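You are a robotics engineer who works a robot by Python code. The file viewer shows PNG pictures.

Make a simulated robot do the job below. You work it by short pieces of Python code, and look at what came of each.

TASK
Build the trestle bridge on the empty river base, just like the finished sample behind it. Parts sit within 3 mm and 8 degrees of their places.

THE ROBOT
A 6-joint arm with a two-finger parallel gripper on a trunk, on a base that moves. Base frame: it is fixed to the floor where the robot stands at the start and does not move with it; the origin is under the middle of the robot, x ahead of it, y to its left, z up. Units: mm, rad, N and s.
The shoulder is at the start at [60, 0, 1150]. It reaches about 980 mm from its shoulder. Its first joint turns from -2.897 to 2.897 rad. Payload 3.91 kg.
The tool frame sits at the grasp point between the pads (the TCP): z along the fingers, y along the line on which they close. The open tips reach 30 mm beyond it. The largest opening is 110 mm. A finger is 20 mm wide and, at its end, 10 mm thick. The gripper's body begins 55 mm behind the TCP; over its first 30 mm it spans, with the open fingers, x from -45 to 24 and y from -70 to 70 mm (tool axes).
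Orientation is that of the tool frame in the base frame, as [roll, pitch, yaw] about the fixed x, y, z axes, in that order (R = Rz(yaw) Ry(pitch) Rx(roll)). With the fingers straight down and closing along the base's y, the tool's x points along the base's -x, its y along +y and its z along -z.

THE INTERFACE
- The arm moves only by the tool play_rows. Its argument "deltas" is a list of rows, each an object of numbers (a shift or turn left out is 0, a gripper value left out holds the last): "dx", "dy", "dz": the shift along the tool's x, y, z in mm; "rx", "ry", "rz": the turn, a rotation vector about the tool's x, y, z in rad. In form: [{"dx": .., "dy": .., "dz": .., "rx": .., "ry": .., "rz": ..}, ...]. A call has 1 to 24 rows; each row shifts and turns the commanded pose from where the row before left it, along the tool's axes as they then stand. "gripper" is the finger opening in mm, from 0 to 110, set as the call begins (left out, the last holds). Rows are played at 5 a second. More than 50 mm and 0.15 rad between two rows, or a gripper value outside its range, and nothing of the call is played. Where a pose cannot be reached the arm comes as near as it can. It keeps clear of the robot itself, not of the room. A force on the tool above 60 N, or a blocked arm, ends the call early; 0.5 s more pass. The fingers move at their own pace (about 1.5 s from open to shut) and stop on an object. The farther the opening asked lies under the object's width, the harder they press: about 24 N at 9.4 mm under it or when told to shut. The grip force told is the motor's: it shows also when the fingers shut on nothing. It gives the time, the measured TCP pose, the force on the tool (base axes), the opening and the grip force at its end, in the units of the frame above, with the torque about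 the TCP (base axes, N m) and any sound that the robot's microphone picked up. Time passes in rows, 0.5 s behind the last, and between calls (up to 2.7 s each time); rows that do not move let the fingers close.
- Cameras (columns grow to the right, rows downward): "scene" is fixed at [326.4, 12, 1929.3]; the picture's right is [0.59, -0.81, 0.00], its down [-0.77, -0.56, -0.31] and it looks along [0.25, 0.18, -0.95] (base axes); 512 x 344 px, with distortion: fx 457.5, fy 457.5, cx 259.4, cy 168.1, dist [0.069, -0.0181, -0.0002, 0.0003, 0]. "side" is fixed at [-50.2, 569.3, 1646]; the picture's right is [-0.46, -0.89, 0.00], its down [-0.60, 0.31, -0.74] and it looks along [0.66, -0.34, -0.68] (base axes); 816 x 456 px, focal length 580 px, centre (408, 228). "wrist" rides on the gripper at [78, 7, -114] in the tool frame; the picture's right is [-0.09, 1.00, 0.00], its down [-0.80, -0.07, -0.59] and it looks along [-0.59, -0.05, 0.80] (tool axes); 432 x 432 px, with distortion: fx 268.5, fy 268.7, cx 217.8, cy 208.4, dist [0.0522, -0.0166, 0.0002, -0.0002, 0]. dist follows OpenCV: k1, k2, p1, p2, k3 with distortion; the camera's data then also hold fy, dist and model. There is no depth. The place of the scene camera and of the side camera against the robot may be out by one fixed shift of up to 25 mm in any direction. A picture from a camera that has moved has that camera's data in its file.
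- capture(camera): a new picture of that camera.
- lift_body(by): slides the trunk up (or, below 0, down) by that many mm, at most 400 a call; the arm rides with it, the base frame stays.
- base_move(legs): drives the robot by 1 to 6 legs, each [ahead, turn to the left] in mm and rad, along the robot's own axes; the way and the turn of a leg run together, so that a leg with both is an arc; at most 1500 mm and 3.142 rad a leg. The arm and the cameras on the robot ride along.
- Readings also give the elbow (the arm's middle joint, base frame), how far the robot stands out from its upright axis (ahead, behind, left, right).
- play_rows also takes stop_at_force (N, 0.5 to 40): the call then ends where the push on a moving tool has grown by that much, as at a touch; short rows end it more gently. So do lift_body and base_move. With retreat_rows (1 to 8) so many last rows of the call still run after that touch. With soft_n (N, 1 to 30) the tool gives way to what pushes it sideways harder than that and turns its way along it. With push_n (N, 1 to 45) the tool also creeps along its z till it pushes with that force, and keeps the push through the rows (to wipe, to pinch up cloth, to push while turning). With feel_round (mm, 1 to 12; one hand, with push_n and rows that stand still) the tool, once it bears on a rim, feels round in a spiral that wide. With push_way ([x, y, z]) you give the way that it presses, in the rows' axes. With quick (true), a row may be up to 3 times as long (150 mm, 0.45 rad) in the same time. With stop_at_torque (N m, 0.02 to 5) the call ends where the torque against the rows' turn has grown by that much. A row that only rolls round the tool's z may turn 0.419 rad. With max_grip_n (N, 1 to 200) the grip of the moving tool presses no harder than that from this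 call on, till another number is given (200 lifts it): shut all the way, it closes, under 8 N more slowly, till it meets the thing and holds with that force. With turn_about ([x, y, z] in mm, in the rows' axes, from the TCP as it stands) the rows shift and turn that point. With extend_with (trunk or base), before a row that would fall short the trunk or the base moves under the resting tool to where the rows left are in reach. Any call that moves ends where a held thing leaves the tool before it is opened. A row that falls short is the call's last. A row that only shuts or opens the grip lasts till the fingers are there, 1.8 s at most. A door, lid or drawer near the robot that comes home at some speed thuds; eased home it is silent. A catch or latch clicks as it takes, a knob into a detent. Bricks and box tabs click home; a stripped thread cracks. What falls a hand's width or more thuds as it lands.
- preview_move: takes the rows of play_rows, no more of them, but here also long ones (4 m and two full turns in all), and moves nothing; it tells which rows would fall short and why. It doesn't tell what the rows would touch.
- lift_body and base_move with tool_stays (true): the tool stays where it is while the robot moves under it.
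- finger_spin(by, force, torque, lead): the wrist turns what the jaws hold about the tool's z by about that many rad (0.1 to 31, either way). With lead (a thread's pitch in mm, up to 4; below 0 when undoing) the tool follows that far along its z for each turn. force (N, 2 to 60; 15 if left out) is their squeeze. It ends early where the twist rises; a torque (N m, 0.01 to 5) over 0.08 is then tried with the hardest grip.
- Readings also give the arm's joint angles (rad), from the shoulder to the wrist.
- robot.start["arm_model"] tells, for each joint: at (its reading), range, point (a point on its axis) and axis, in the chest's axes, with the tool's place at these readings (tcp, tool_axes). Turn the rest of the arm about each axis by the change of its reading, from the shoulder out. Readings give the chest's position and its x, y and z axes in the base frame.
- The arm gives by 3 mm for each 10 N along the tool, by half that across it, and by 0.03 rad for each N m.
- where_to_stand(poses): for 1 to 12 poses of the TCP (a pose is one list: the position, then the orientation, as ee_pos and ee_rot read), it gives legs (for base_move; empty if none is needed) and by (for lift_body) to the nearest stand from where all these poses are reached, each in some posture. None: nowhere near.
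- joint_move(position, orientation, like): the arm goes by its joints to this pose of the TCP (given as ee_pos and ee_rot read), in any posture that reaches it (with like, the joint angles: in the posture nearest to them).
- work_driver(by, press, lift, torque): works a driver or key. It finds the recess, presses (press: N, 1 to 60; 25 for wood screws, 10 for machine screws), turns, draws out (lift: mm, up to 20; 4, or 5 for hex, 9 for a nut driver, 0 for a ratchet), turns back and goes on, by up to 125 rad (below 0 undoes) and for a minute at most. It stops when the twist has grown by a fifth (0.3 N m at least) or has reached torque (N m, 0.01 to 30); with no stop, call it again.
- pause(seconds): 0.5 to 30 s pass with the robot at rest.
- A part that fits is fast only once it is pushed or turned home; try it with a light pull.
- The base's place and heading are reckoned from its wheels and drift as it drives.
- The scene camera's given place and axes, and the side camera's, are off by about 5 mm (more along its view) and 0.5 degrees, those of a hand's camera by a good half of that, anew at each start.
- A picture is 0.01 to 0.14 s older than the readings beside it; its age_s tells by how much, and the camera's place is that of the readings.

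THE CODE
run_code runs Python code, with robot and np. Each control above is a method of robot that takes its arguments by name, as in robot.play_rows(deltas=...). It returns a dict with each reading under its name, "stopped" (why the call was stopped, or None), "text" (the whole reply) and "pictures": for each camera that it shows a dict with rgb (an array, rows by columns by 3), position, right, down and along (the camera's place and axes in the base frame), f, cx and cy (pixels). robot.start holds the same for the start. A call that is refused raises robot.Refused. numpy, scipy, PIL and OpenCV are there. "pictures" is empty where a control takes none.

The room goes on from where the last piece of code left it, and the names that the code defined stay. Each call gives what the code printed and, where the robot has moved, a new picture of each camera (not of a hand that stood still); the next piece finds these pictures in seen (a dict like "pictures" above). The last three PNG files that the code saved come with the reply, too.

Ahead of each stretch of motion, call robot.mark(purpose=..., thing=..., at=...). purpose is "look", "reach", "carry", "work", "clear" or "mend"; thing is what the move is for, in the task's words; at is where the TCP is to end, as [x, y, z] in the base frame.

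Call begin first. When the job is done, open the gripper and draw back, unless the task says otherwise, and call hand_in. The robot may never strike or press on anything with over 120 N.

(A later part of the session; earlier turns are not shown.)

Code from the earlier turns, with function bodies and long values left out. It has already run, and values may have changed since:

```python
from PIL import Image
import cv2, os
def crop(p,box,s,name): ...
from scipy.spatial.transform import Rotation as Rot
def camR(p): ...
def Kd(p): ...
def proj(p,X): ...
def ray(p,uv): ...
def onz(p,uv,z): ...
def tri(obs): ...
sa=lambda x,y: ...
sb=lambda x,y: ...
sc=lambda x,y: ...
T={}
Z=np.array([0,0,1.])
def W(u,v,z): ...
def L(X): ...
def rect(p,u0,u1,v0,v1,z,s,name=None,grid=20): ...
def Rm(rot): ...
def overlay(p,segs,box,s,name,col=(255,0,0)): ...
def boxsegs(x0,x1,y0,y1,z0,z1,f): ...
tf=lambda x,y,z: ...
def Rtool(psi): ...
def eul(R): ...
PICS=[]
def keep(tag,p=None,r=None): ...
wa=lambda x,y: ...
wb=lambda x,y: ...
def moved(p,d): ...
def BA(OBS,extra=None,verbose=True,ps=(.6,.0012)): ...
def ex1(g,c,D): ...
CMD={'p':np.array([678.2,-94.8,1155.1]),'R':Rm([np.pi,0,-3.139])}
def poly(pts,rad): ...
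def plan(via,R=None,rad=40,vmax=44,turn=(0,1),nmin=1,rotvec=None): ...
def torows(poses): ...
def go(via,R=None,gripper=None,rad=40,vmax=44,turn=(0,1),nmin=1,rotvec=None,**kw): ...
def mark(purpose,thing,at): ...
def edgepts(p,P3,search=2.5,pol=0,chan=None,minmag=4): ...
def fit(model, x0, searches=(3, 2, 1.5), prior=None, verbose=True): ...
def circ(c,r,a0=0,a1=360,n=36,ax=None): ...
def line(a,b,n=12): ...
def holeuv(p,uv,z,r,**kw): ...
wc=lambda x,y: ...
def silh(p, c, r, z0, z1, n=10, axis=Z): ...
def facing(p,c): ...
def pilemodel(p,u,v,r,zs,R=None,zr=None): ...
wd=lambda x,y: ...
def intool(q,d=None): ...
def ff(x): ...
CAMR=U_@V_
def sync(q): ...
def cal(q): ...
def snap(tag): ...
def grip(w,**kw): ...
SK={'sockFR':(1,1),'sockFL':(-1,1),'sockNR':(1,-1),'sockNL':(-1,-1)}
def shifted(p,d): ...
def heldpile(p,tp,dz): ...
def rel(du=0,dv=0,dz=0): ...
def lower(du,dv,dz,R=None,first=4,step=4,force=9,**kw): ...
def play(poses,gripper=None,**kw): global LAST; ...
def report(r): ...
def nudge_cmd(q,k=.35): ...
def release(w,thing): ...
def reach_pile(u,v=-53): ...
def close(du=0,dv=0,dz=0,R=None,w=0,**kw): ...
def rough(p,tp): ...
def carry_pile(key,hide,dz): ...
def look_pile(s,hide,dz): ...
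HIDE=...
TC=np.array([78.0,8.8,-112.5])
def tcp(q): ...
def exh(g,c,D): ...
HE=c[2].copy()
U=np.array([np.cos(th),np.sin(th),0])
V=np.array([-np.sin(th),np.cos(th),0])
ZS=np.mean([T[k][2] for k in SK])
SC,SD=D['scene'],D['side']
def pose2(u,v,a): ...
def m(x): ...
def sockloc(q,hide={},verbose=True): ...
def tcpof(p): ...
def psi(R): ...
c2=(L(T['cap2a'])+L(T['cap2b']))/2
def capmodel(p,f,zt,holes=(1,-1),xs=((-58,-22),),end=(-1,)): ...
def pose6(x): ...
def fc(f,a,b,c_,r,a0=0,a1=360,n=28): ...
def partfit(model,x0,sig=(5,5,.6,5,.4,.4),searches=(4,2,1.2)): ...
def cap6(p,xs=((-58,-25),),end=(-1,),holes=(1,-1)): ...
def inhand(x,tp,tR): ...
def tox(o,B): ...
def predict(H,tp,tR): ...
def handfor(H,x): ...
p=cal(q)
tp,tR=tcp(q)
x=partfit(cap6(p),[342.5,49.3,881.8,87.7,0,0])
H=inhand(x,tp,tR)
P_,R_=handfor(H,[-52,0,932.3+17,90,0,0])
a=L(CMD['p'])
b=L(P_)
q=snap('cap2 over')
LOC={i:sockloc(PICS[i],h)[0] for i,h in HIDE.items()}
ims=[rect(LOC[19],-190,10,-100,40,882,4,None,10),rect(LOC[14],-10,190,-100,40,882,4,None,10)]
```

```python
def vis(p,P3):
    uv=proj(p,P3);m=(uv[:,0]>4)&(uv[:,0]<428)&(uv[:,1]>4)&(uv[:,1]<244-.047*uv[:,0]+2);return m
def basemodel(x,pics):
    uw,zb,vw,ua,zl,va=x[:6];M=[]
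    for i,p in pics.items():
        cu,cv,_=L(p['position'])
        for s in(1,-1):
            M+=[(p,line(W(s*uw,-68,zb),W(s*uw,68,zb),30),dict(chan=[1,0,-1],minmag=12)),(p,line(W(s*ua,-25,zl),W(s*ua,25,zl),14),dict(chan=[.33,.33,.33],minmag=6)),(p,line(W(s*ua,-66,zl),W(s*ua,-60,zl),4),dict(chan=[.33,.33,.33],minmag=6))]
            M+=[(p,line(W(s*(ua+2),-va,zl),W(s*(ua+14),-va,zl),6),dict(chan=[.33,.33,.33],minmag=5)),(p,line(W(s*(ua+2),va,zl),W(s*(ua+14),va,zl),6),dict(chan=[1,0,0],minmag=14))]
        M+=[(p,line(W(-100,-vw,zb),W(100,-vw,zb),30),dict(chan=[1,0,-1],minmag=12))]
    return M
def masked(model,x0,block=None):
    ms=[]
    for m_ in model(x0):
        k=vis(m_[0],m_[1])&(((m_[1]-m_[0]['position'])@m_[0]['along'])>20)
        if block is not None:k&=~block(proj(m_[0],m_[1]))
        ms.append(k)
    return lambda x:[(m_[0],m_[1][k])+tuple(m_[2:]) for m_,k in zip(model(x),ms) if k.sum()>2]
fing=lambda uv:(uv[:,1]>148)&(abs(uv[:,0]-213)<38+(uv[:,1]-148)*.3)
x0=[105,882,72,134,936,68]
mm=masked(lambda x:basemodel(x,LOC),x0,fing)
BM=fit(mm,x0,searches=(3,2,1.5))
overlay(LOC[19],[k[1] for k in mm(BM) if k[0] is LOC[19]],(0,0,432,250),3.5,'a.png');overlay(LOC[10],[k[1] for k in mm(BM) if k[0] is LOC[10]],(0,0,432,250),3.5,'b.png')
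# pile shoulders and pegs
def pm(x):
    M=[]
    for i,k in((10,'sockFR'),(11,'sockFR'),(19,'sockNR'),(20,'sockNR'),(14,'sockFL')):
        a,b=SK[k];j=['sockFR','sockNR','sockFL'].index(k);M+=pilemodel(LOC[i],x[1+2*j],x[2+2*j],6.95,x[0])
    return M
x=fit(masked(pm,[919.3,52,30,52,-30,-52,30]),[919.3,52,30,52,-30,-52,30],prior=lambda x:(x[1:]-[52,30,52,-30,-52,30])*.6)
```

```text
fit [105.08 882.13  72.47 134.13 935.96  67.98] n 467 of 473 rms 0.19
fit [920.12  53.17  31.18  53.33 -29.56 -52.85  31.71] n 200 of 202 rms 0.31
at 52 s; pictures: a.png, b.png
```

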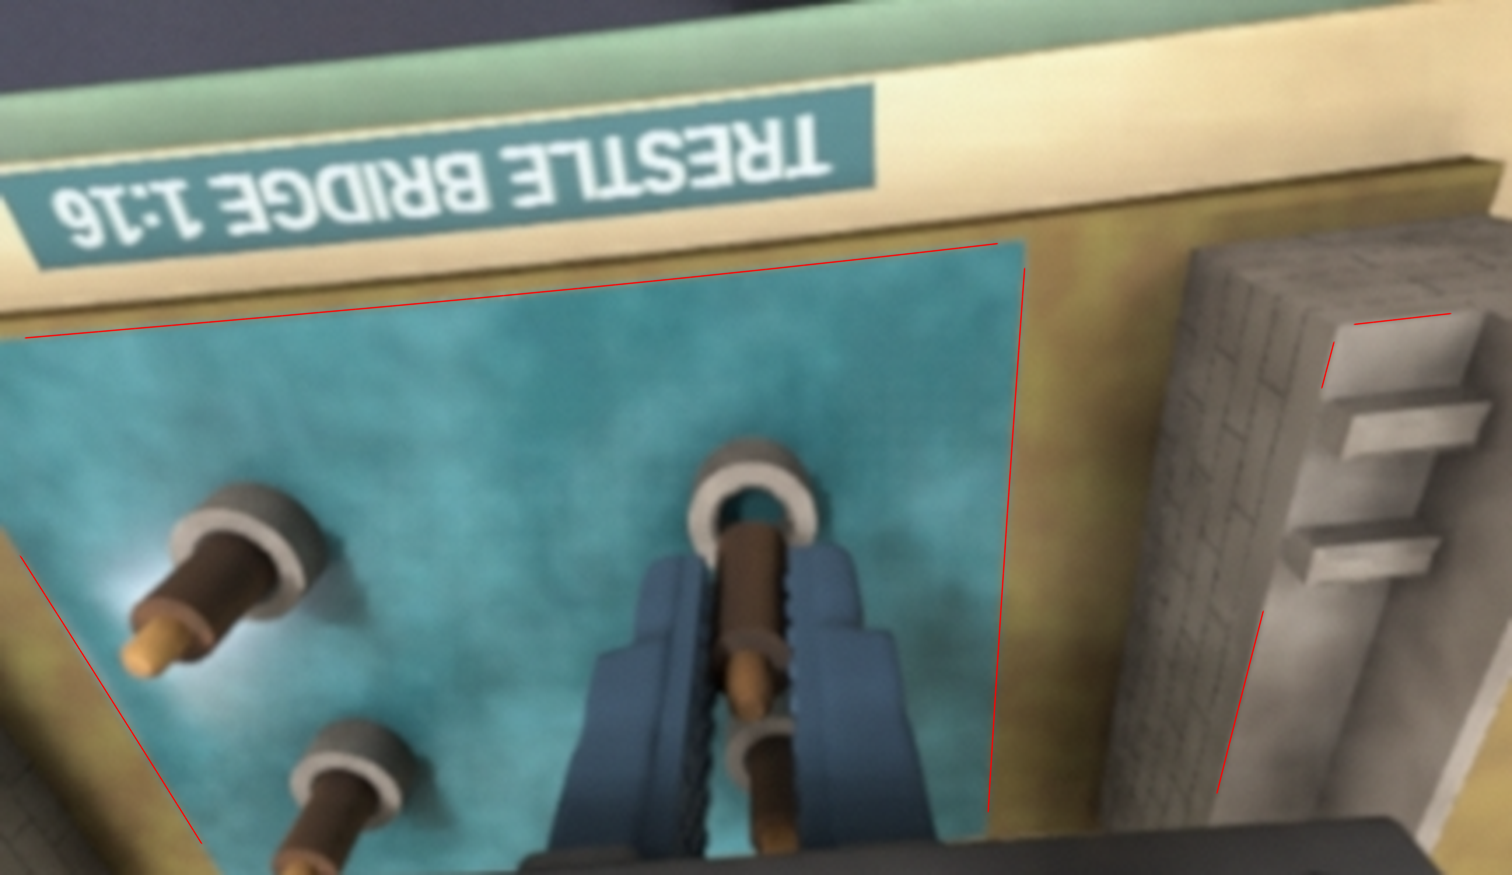

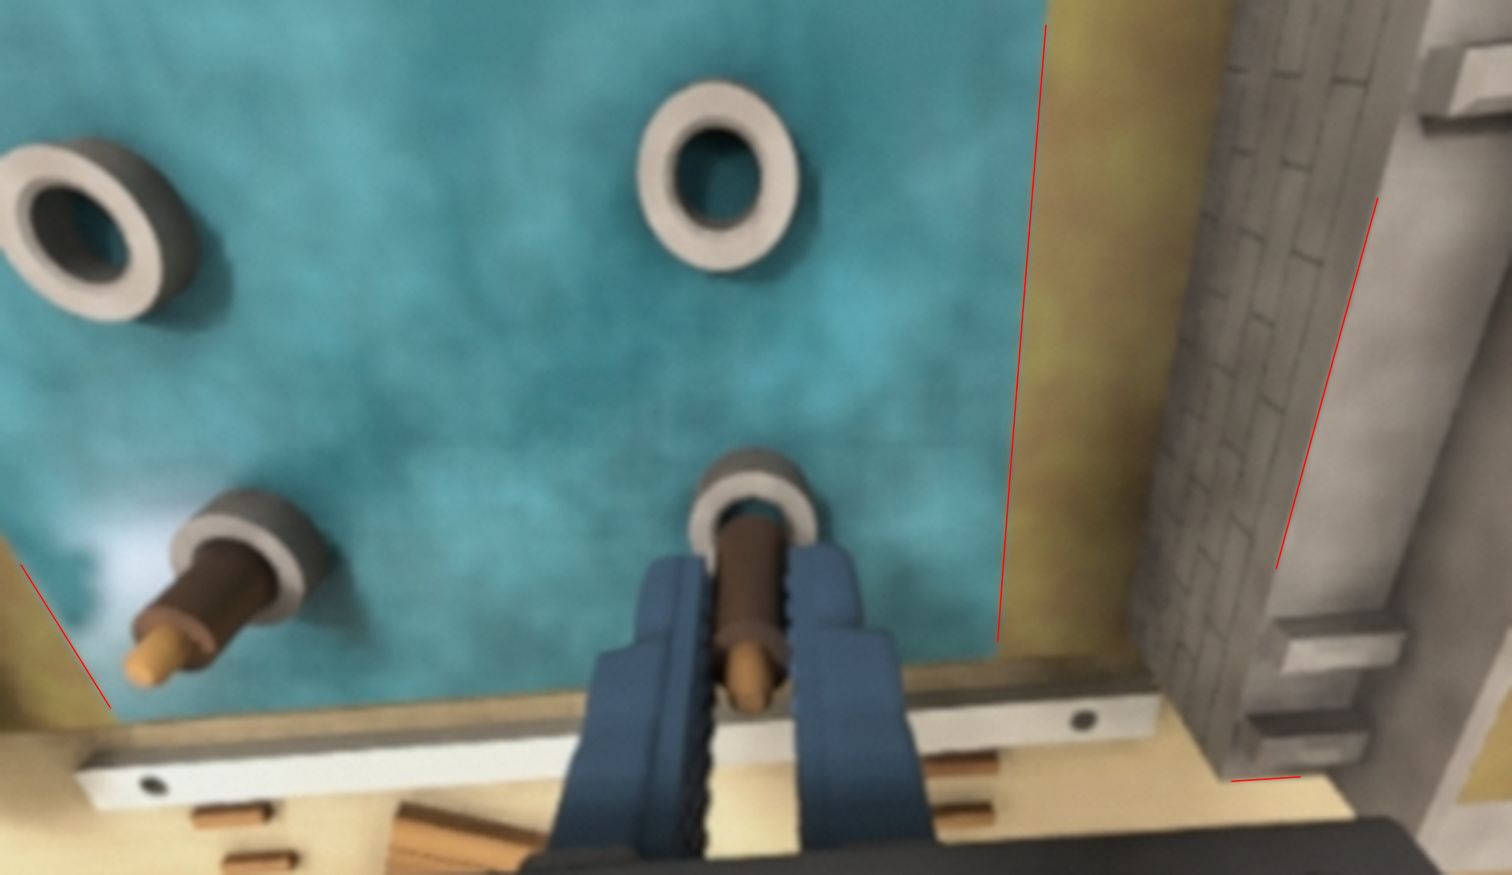

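```python
def camx(p0,x):
    r=shifted(p0,x[:3]);M=camR(p0)@Rot.from_rotvec(x[3]*U*1e-3+x[4]*V*1e-3+x[5]*Z*1e-3).as_matrix().T;r['right'],r['down'],r['along']=M;return r
def locate(q,model,block=None,name=None,searches=(4,2,1.3)):
    p0=cal(q);edgepts(p0,circ(W(0,0,ZS),5))
    mm=masked(lambda x:model(camx(p0,x)),np.zeros(6),block)
    x=fit(mm,np.zeros(6),searches=searches,prior=lambda x:np.r_[x[:3]/.7,x[3:]/1.2]*.25)
    p=camx(p0,x);p['segs']=[(k[1],(0,255,0)) for k in mm(x)];return (p,)+tcpof(p)
def socks(p,keys):
    M=[]
    for k,h in keys.items():
        a,b=SK[k];cc=W(52*a,30*b,ZS);f=facing(p,cc);M.append((p,circ(cc,12.6,f-h,f+h,20),dict(chan=[1,0,0],minmag=10)))
    return M
def polyblock(*polys):
    from matplotlib.path import Path
    return lambda uv:np.any([Path(P_).contains_points(uv) for P_ in polys],0)
def polyblock(*polys):
    return lambda uv:np.array([any(cv2.pointPolygonTest(np.array(P_,'f4'),(float(a),float(b)),False)>=0 for P_ in polys) for a,b in uv])
capblk=lambda uv:fing(uv)|((uv[:,0]>178)&(uv[:,0]<235)&(uv[:,1]>55))
p,tp,tR=locate(PICS[23],lambda p:basemodel(BM,{0:p})+socks(p,{'sockNR':80,'sockFR':80}),capblk)
print(L(tp),psi(tR),L(CMD['p']))
x=partfit(cap6(p),predict(H,tp,tR));print(predict(H,tp,tR))
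overlay(p,p['segs']+[k[1] for k in cap6(p)(pose6(x))],(0,0,432,250),3.5,'a.png')
def pm(x):return pilemodel(p,x[0],x[1],6.95,922)+pilemodel(p,x[2],x[3],6.95,922)
fit(pm,[52,30,52,-30]);
```

```text
fit [ 0.89 -0.95  0.31  0.88 -0.85 -1.64] n 143 of 139 rms 0.13
[-52.15  -6.09 970.65] 269.6171426395043 [-51.87  -4.74 969.48]
fit [-52.28  -1.32 950.41  89.82   0.07   0.13] n 96 of 92 rms 0.21
[-52.27  -1.38 950.46  89.74   0.03   0.09]
fit [ 51.78  30.08  51.74 -30.52] n 80 of 84 rms 0.34
at 52 s; pictures: a.png
```

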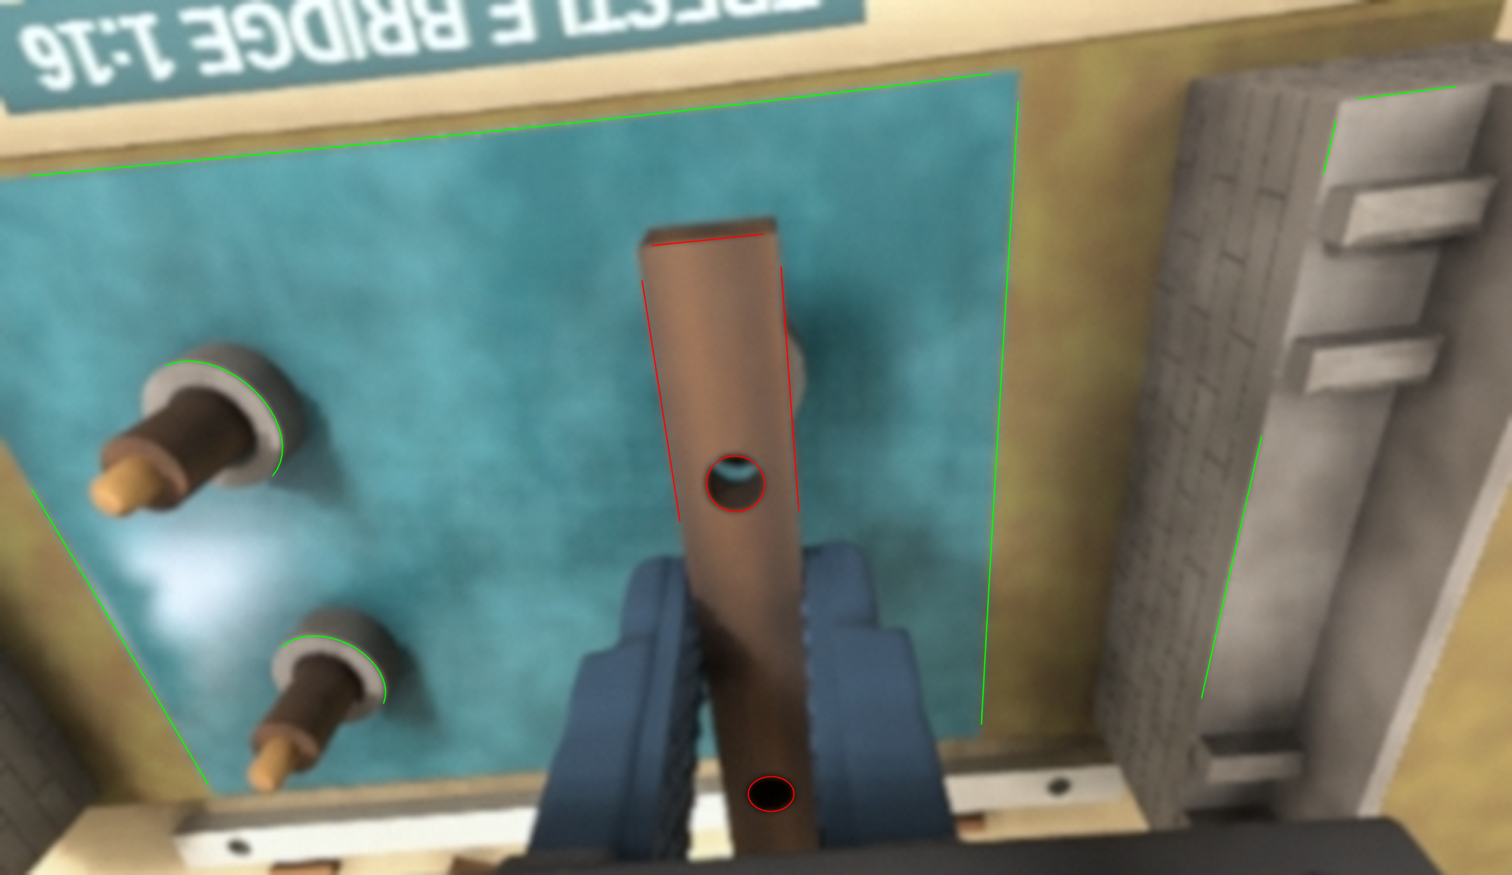

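```python
lower(.2,.7,18,first=1.5,step=3)
q=snap('cap2 on');p,tp,tR=locate(q,lambda p:basemodel(BM,{0:p})+socks(p,{'sockNR':80,'sockFR':80}),capblk)
x=partfit(cap6(p),predict(H,tp,tR));print(L(tp))
overlay(p,p['segs']+[k[1] for k in cap6(p)(pose6(x))],(0,0,432,250),3.5,'a.png');
```

```text
t 54.7 ee [-52.69  -3.27 954.7 ] err [-1.02  0.78  3.22] mrad [ 1.01  2.59 -2.62] F [-0.61  0.35  2.6 ] M [-0.07  0.02 -0.04] open 17.3 24.0 trunk 35.0 ["stopped in row 7: the force on the tool changed by as much as was asked; the commanded pose now lies on the row's line, as far along as the tool got"]
cmd now [-51.67  -4.04 955.71]
pic 24 cap2 on tcp [-51.69  -3.74 956.24] err [-0.02  0.31  0.53] mrad [-0.75  0.62 -4.46]
fit [-0.2  -0.52 -0.3   2.63  0.46 -0.32] n 137 of 132 rms 0.12
fit [-51.98   0.86 935.64  89.81  -0.03   0.1 ] n 88 of 92 rms 0.16
[-51.92  -3.96 956.14]
at 55 s; pictures: scene, wrist, side, a.png
```

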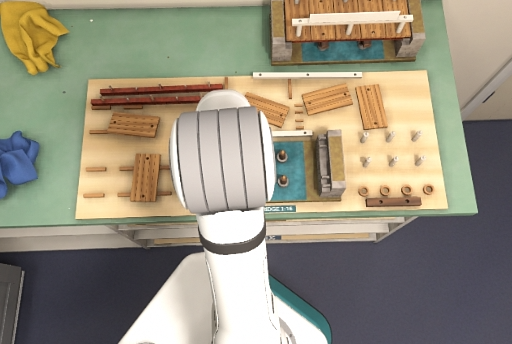

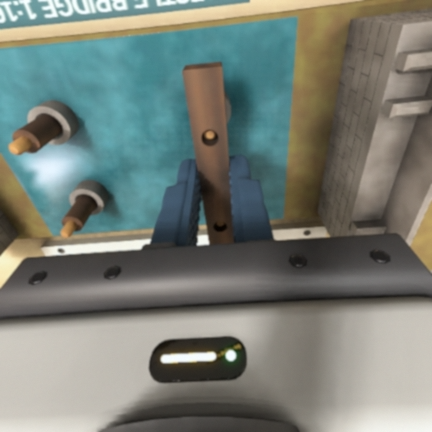

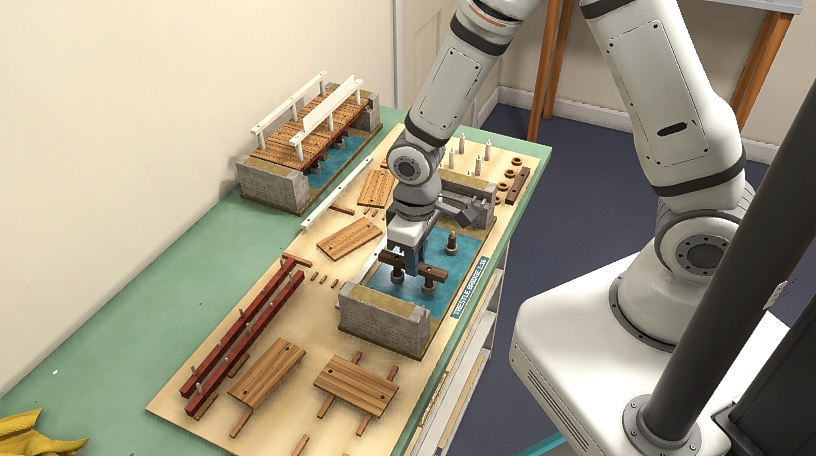

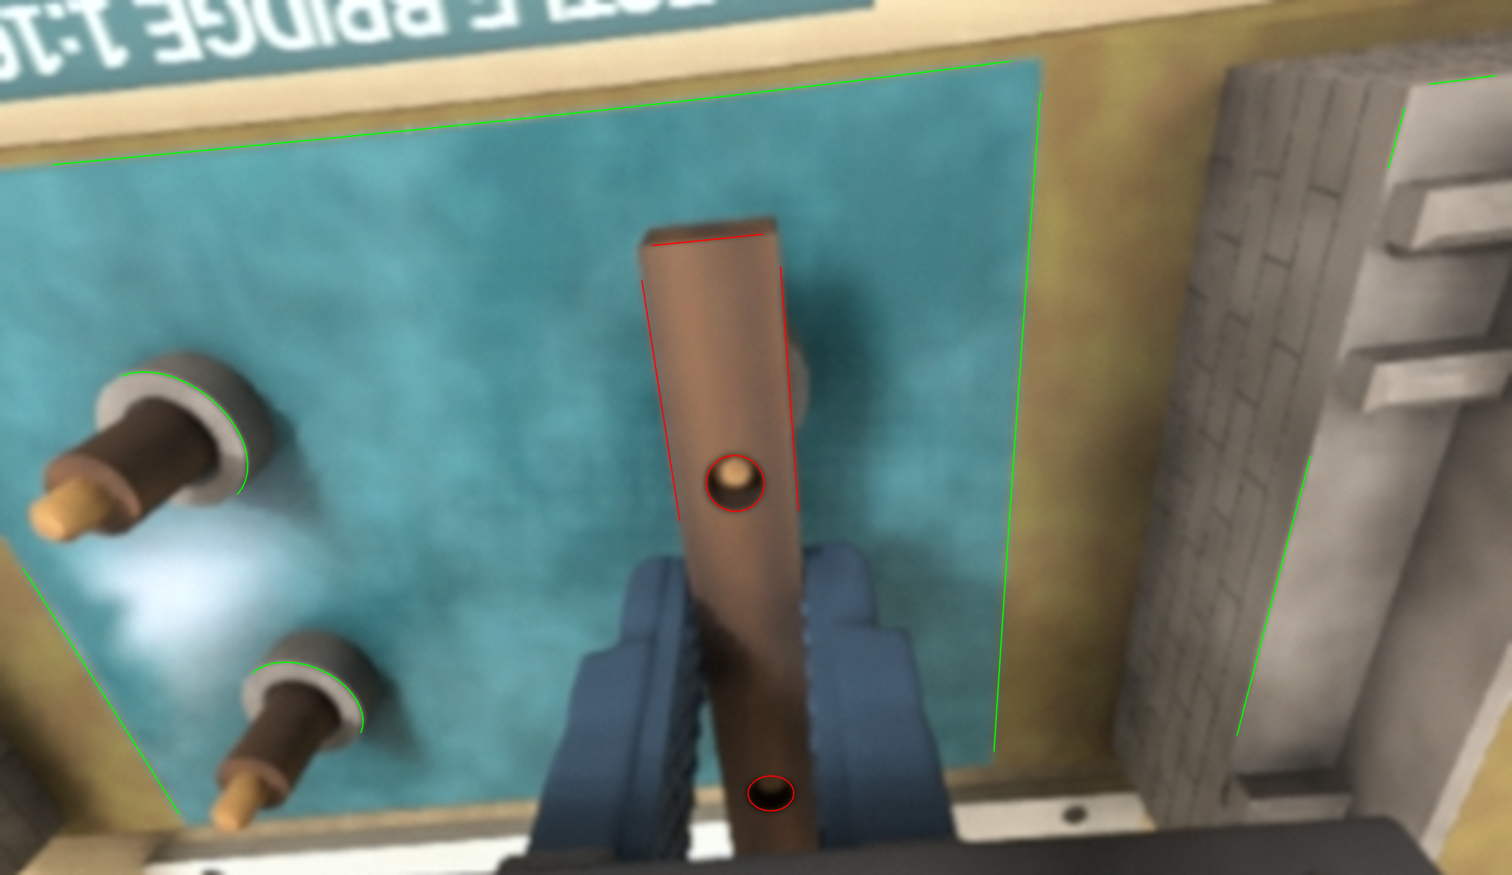

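```python
release(27,'cap beam')
a=L(CMD['p'])
mark('reach','cap beam',W(314.6,-81.4,901))
go([W(a[0],a[1],1015),W(314.6,-81.4,1015),W(314.6,-81.4,906)],Rtool(180),rad=[40,50],turn=(.12,.8))
q=snap('cap1 at');p=cal(q);tp,tR=tcp(q)
x=partfit(cap6(p),[304.05,-81.45,881.8,0,0,0]);print(L(tp),psi(tR))
overlay(p,[k[1] for k in cap6(p)(pose6(x))],(100,30,330,250),5,'a.png');
```

```text
t 55.5 ee [-51.59  -2.35 954.1 ] err [ 0.08  1.69 -1.61] mrad [-0.99  2.6  -2.62] F [ 0.47 -0.37  0.6 ] M [ 0.03 -0.01  0.02] open 27.0 0.1 trunk 35.0 ['mean force: [0.26, 0.05, 0.49]']
t 59.8 ee [314.56 -81.55 904.6 ] err [-0.04 -0.15 -1.4 ] mrad [-1.6  -2.   -4.16] F [ 0.21 -0.54  0.5 ] M [-0.02 -0.02  0.01] open 27.0 0.1 trunk 35.0 []
pic 25 cap1 at tcp [314.2  -80.66 906.3 ] err [-0.4   0.74  0.3 ] mrad [-1.39 -2.4  -2.  ]
fit [303.69 -81.1  881.8    0.1    0.09  -0.11] n 95 of 92 rms 0.21
[314.2  -80.66 906.3 ] 179.88572250029748
at 60 s; pictures: scene, wrist, side, a.png
```

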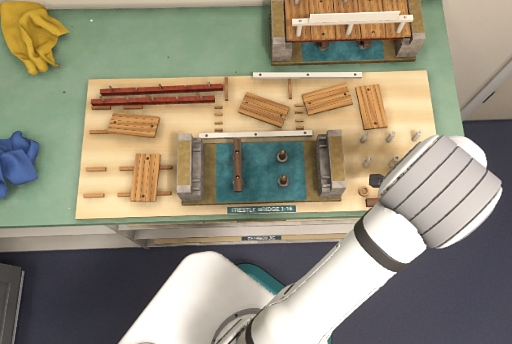

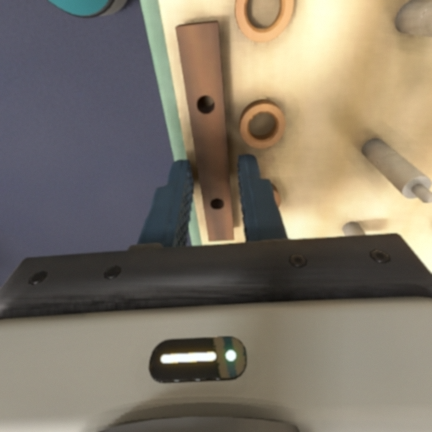

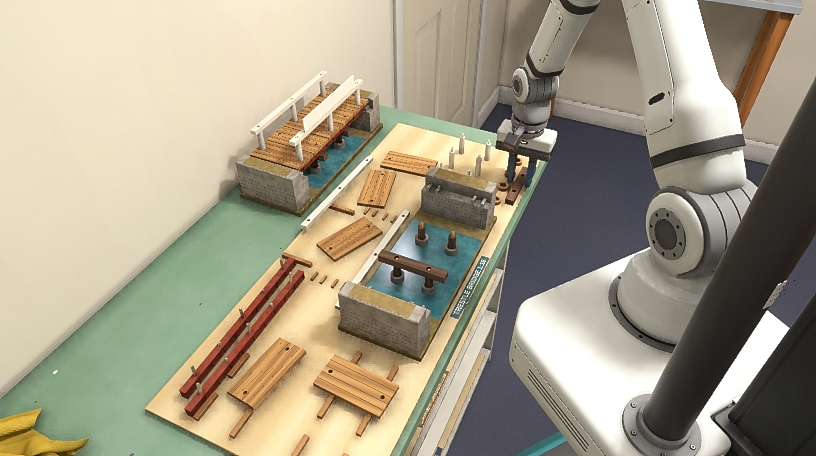

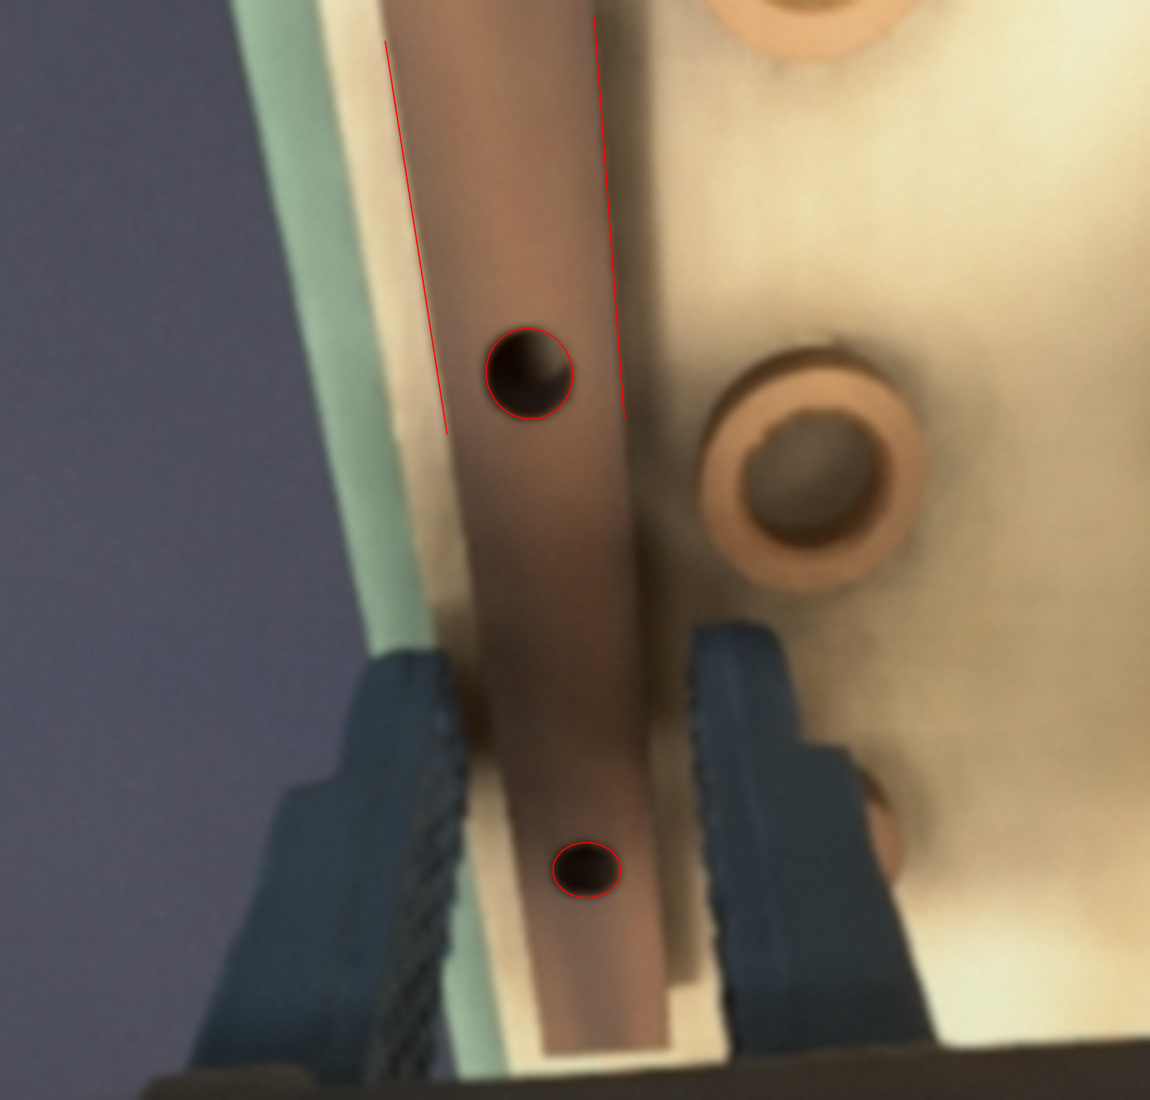

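```python
go([rel(0,-.1,-5)],nmin=2)
grip(0)
q=snap('cap1 held');p=cal(q);tp,tR=tcp(q)
x=partfit(cap6(p),[304,-81.4,881.8,0,0,0]);H=inhand(x,tp,tR);print(H[0],Rot.from_matrix(H[1]).as_euler('xyz',degrees=True))
P_,R_=handfor(H,[52,0,936+17,90,0,0]);a=L(CMD['p']);b=L(P_);print(b,psi(R_))
mark('carry','cap beam',P_-17*Z)
go([W(a[0],a[1],1022),W(b[0],b[1],1022),P_],Rtool(psi(R_)),rad=[40,32],turn=(.18,.85))
q=snap('cap1 over')
capblk=lambda uv:fing(uv)|((uv[:,0]>170)&(uv[:,0]<235))
p,tp,tR=locate(q,lambda p:basemodel(BM,{0:p})+socks(p,{'sockNL':40}),lambda uv:capblk(uv)|((uv[:,0]>345)&(uv[:,1]>20)))
print(L(tp),psi(tR),L(CMD['p']))
x=partfit(cap6(p),predict(H,tp,tR))
overlay(p,p['segs']+[k[1] for k in cap6(p)(pose6(x))],(0,0,432,250),3.5,'a.png');
```

```text
t 60.5 ee [312.67 -81.85 899.8 ] err [-1.93 -0.35 -1.2 ] mrad [-1.59  0.   -4.16] F [ 0.37 -0.67  0.1 ] M [-0.   -0.05  0.02] open 27.0 0.0 trunk 35.0 []
t 61.3 ee [312.66 -81.71 899.4 ] err [-1.94 -0.21 -1.6 ] mrad [-1.59  0.   -4.16] F [-0.31  0.25  0.  ] M [-0.03 -0.01 -0.03] open 17.0 24.5 trunk 35.0 ['mean force: [0.18, -0.16, -0.14]']
pic 26 cap1 held tcp [312.87 -82.52 900.06] err [-1.73 -1.02 -0.94] mrad [-0.83  0.65 -2.33]
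fit [303.27 -82.55 880.48   0.16   0.16  -0.05] n 97 of 92 rms 0.2
[ 9.59 -0.04 19.59] [-179.79    0.09  179.71]
[ 51.94   9.62 972.57] 269.7051327707353
t 65.6 ee [ 51.81   9.66 971.2 ] err [-0.14  0.03 -1.37] mrad [ -3.96   3.63 -10.63] F [-0.09 -0.44  0.4 ] M [-0.02  0.03 -0.01] open 17.0 23.7 trunk 35.0 []
pic 27 cap1 over tcp [ 51.77  10.09 971.69] err [-0.18  0.46 -0.88] mrad [-1.1   2.69 -7.37]
fit [ 0.02  0.    0.2   0.75  0.02 -1.62] n 52 of 46 rms 0.09
[ 51.91  10.16 971.95] 269.1897330782885 [ 51.94   9.62 972.57]
fit [ 51.59  -0.32 954.3   89.29   0.79   1.14] n 96 of 92 rms 0.33
at 66 s; pictures: scene, wrist, side, a.png
```

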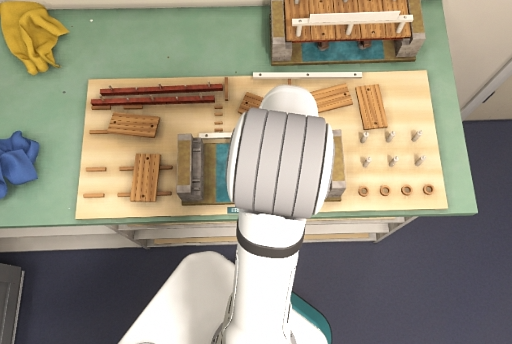

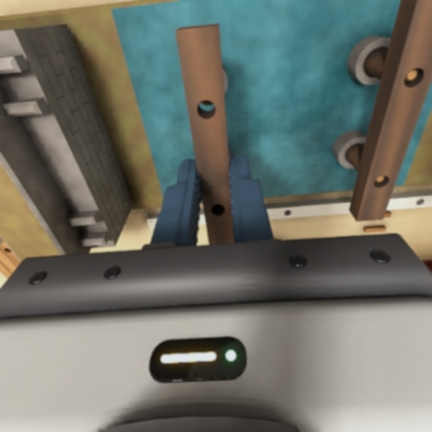

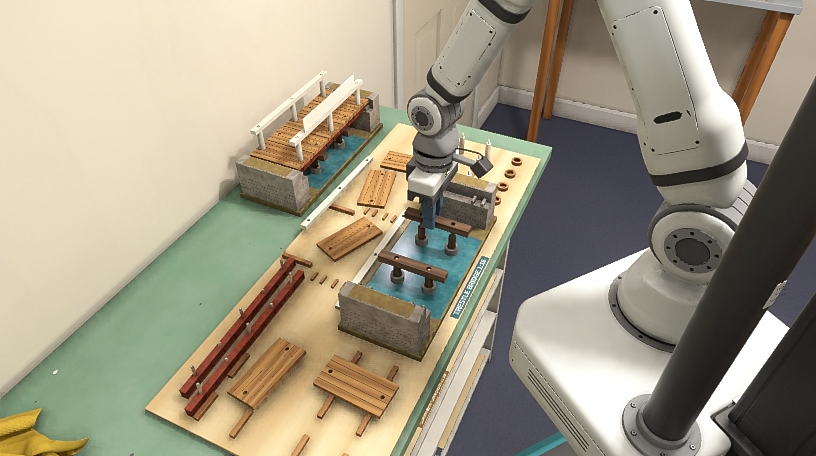

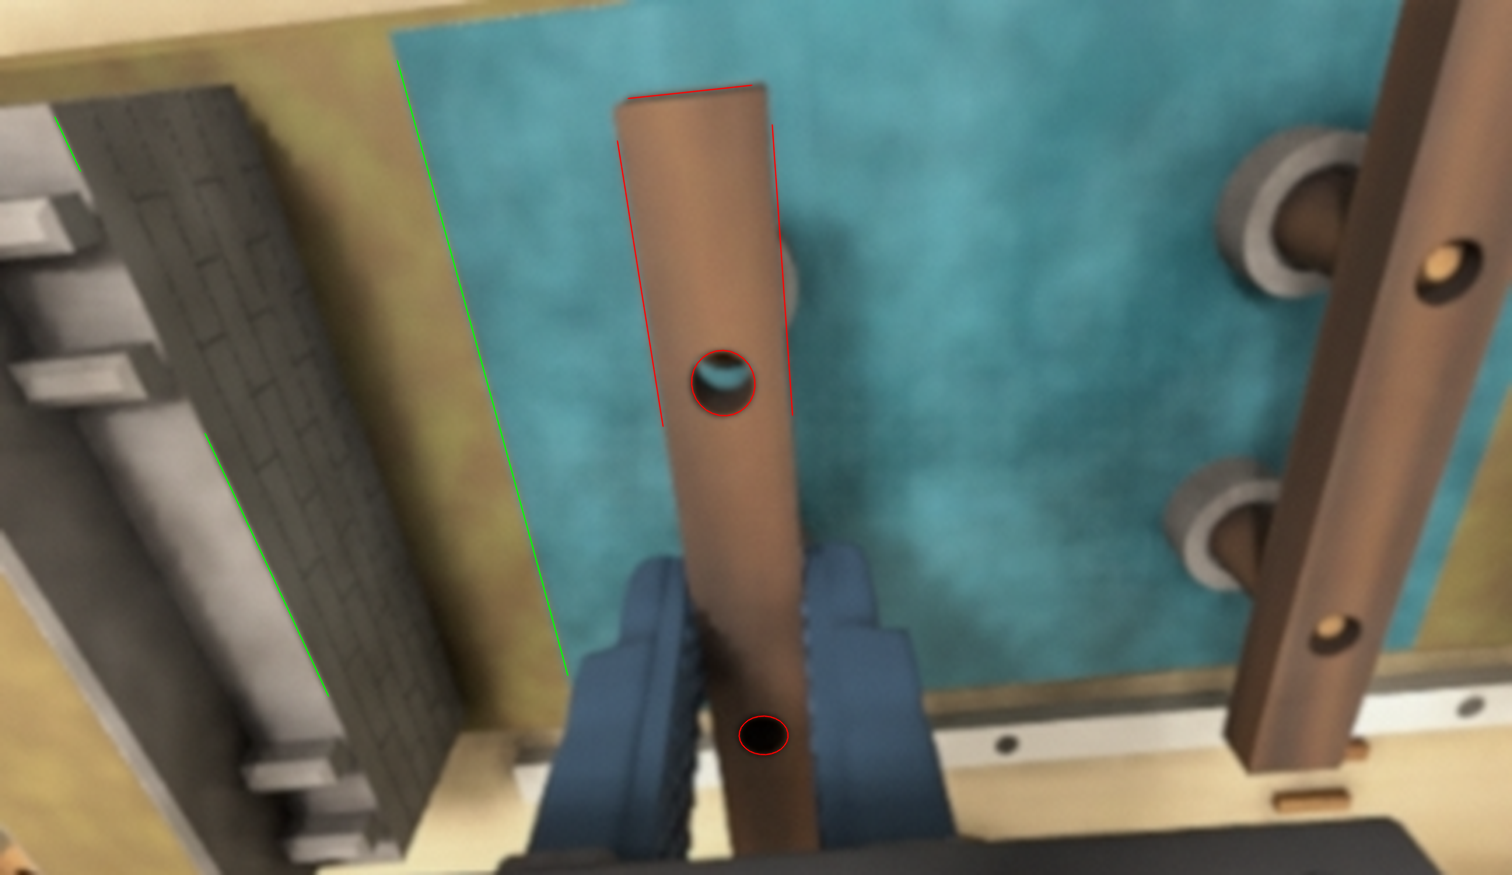

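```python
def lm(p):
    M=basemodel(BM,{0:p})
    for b in(1,-1):M.append((p,circ(W(-52,30*b,ZS),12.6,-70,50,14),dict(chan=[1,0,0],minmag=10)))
    return M+[(p,circ(T['railN_M'],3.05)),(p,line(W(50,-72.47,882.13),W(100,-72.47,882.13)),dict(chan=[1,0,-1]))]
p,tp,tR=locate(PICS[27],lm,lambda uv:capblk(uv)|((uv[:,0]>390)))
x=partfit(cap6(p,end=()),predict(H,tp,tR));print(L(tp),psi(tR),predict(H,tp,tR))
CMD['R']=Rot.from_rotvec((-1.2*U+2*V-5*Z)*1e-3).as_matrix()@CMD['R']
e=np.array([52,0])-x[:2];ec=e+(L(tp)-L(CMD['p']))[:2];print(e,ec)
d=.35*e+.65*ec
assert abs(d).max()<1.5
lower(d[0],d[1],x[2]-936+3.5,R=Rtool(269.8),first=2,step=3)
q=snap('cap1 on');p,tp,tR=locate(q,lm,lambda uv:capblk(uv)|((uv[:,0]>400)))
x=partfit(cap6(p,end=()),predict(H,tp,tR));print(L(tp))
overlay(p,p['segs']+[k[1] for k in cap6(p)(pose6(x))],(0,0,432,250),3.5,'a.png');
```

```text
fit [ 0.15 -0.18  0.01 -1.21  0.1  -1.8 ] n 119 of 113 rms 0.12
fit [ 51.85   0.03 952.29  89.4    0.4    0.15] n 88 of 84 rms 0.21
[ 52.05   9.75 971.61] 269.1796387109668 [ 51.89   0.12 952.04  89.47   0.37   0.05]
[ 0.15 -0.03] [0.26 0.1 ]
t 67.3 ee [ 51.25  10.73 954.3 ] err [-0.91  1.05  1.52] mrad [-1.99  1.6  -1.28] F [-0.79 -0.52  6.8 ] M [ 0.   -0.03  0.01] open 17.0 24.4 trunk 35.0 []
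pic 28 cap1 on tcp [ 51.25   9.98 954.93] err [-0.91  0.31  2.15] mrad [-1.87  3.87 -3.11]
fit [ 1.05  0.23 -0.37 -0.25 -0.3   0.96] n 115 of 109 rms 0.11
fit [ 52.15   0.42 935.07  89.91   0.37   0.21] n 87 of 84 rms 0.2
[ 52.27  10.19 954.54]
at 67 s; pictures: scene, wrist, side, a.png
```

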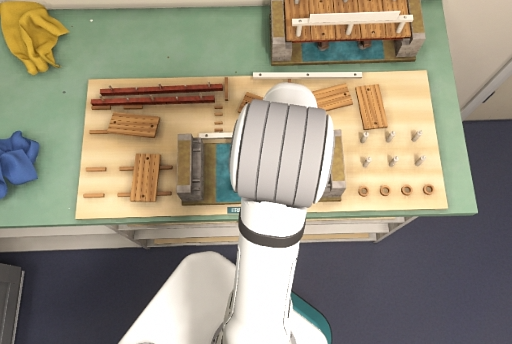

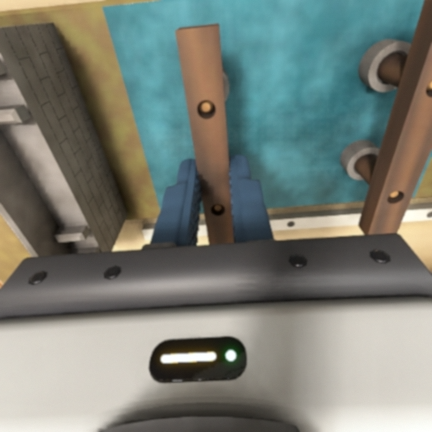

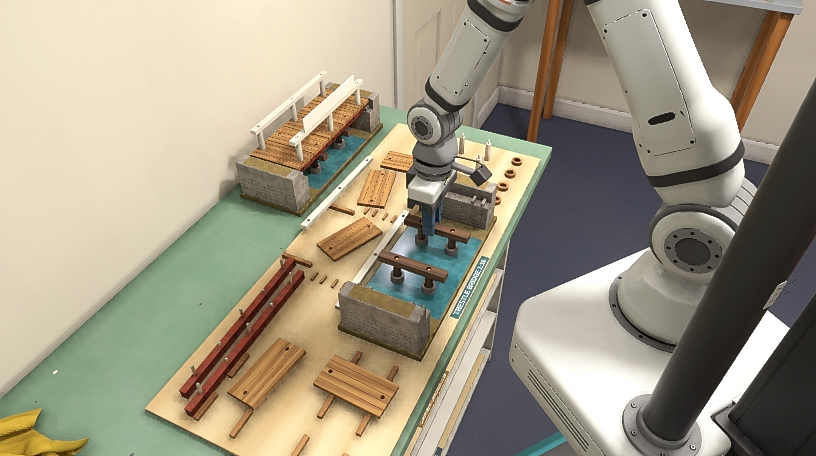

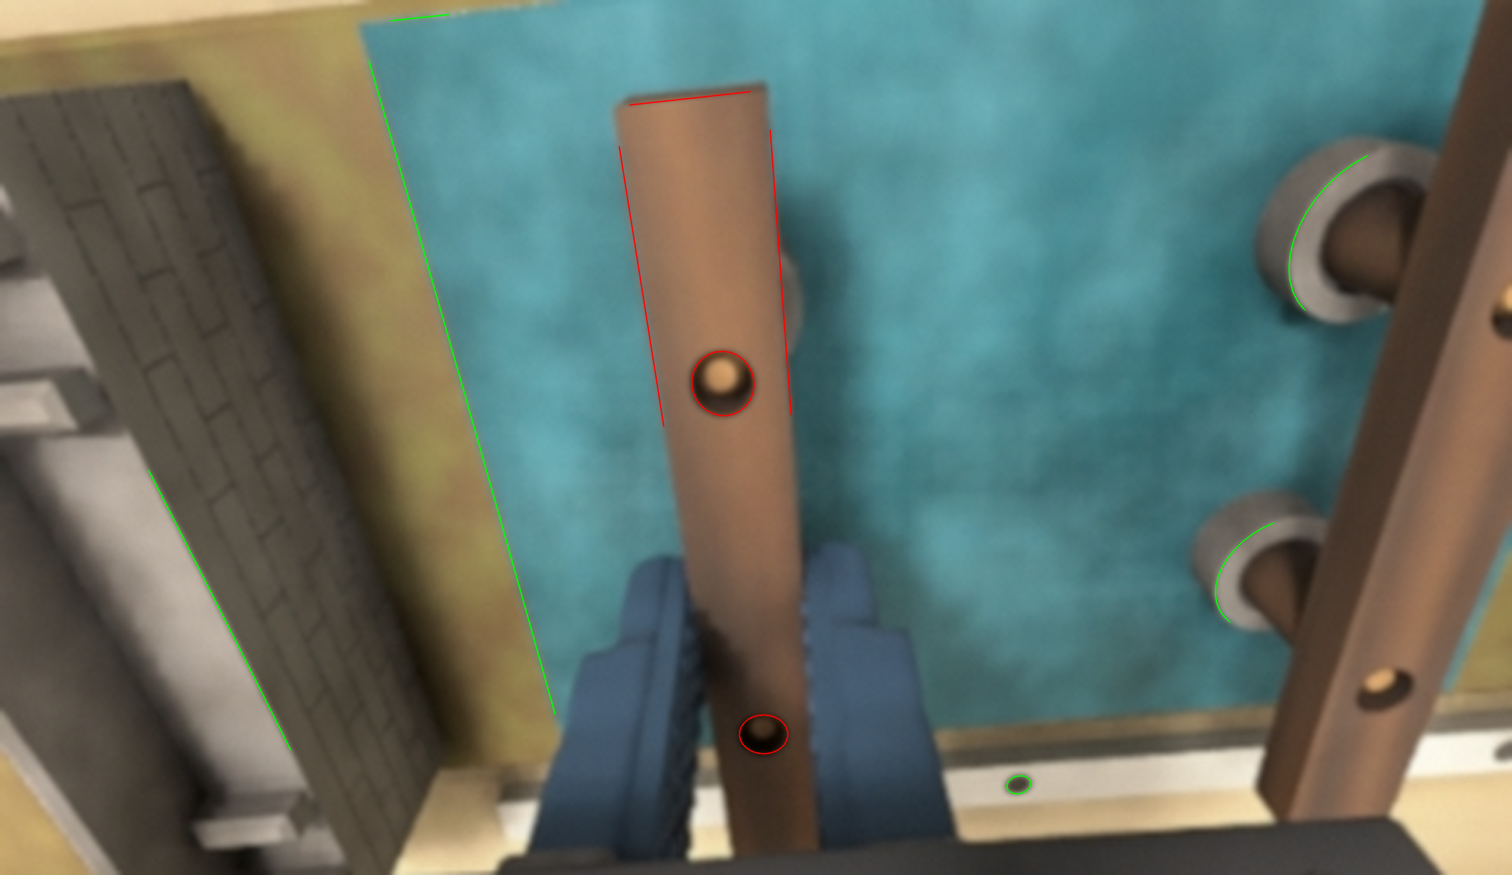

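```python
def fixed(name):
    base=SC if name=='scene' else SD;r=dict(base);r.pop('_f',None);r['rgb']=np.mean([robot.capture(camera=name)['pictures'][name]['rgb'].astype(float) for _ in range(3)],0).round().astype('u1');return r
sc_,sd_=fixed('scene'),fixed('side')
Image.fromarray(np.concatenate([rect(sc_,-430,-40,160,280,885,4.5,None,20),rect(sd_,-430,-40,160,280,885,4.5,None,20)],0)).save('a.png')
crop(sd_,(160,240,330,430),8,'b.png')
```

```text
at 67 s; pictures: a.png, b.png
```

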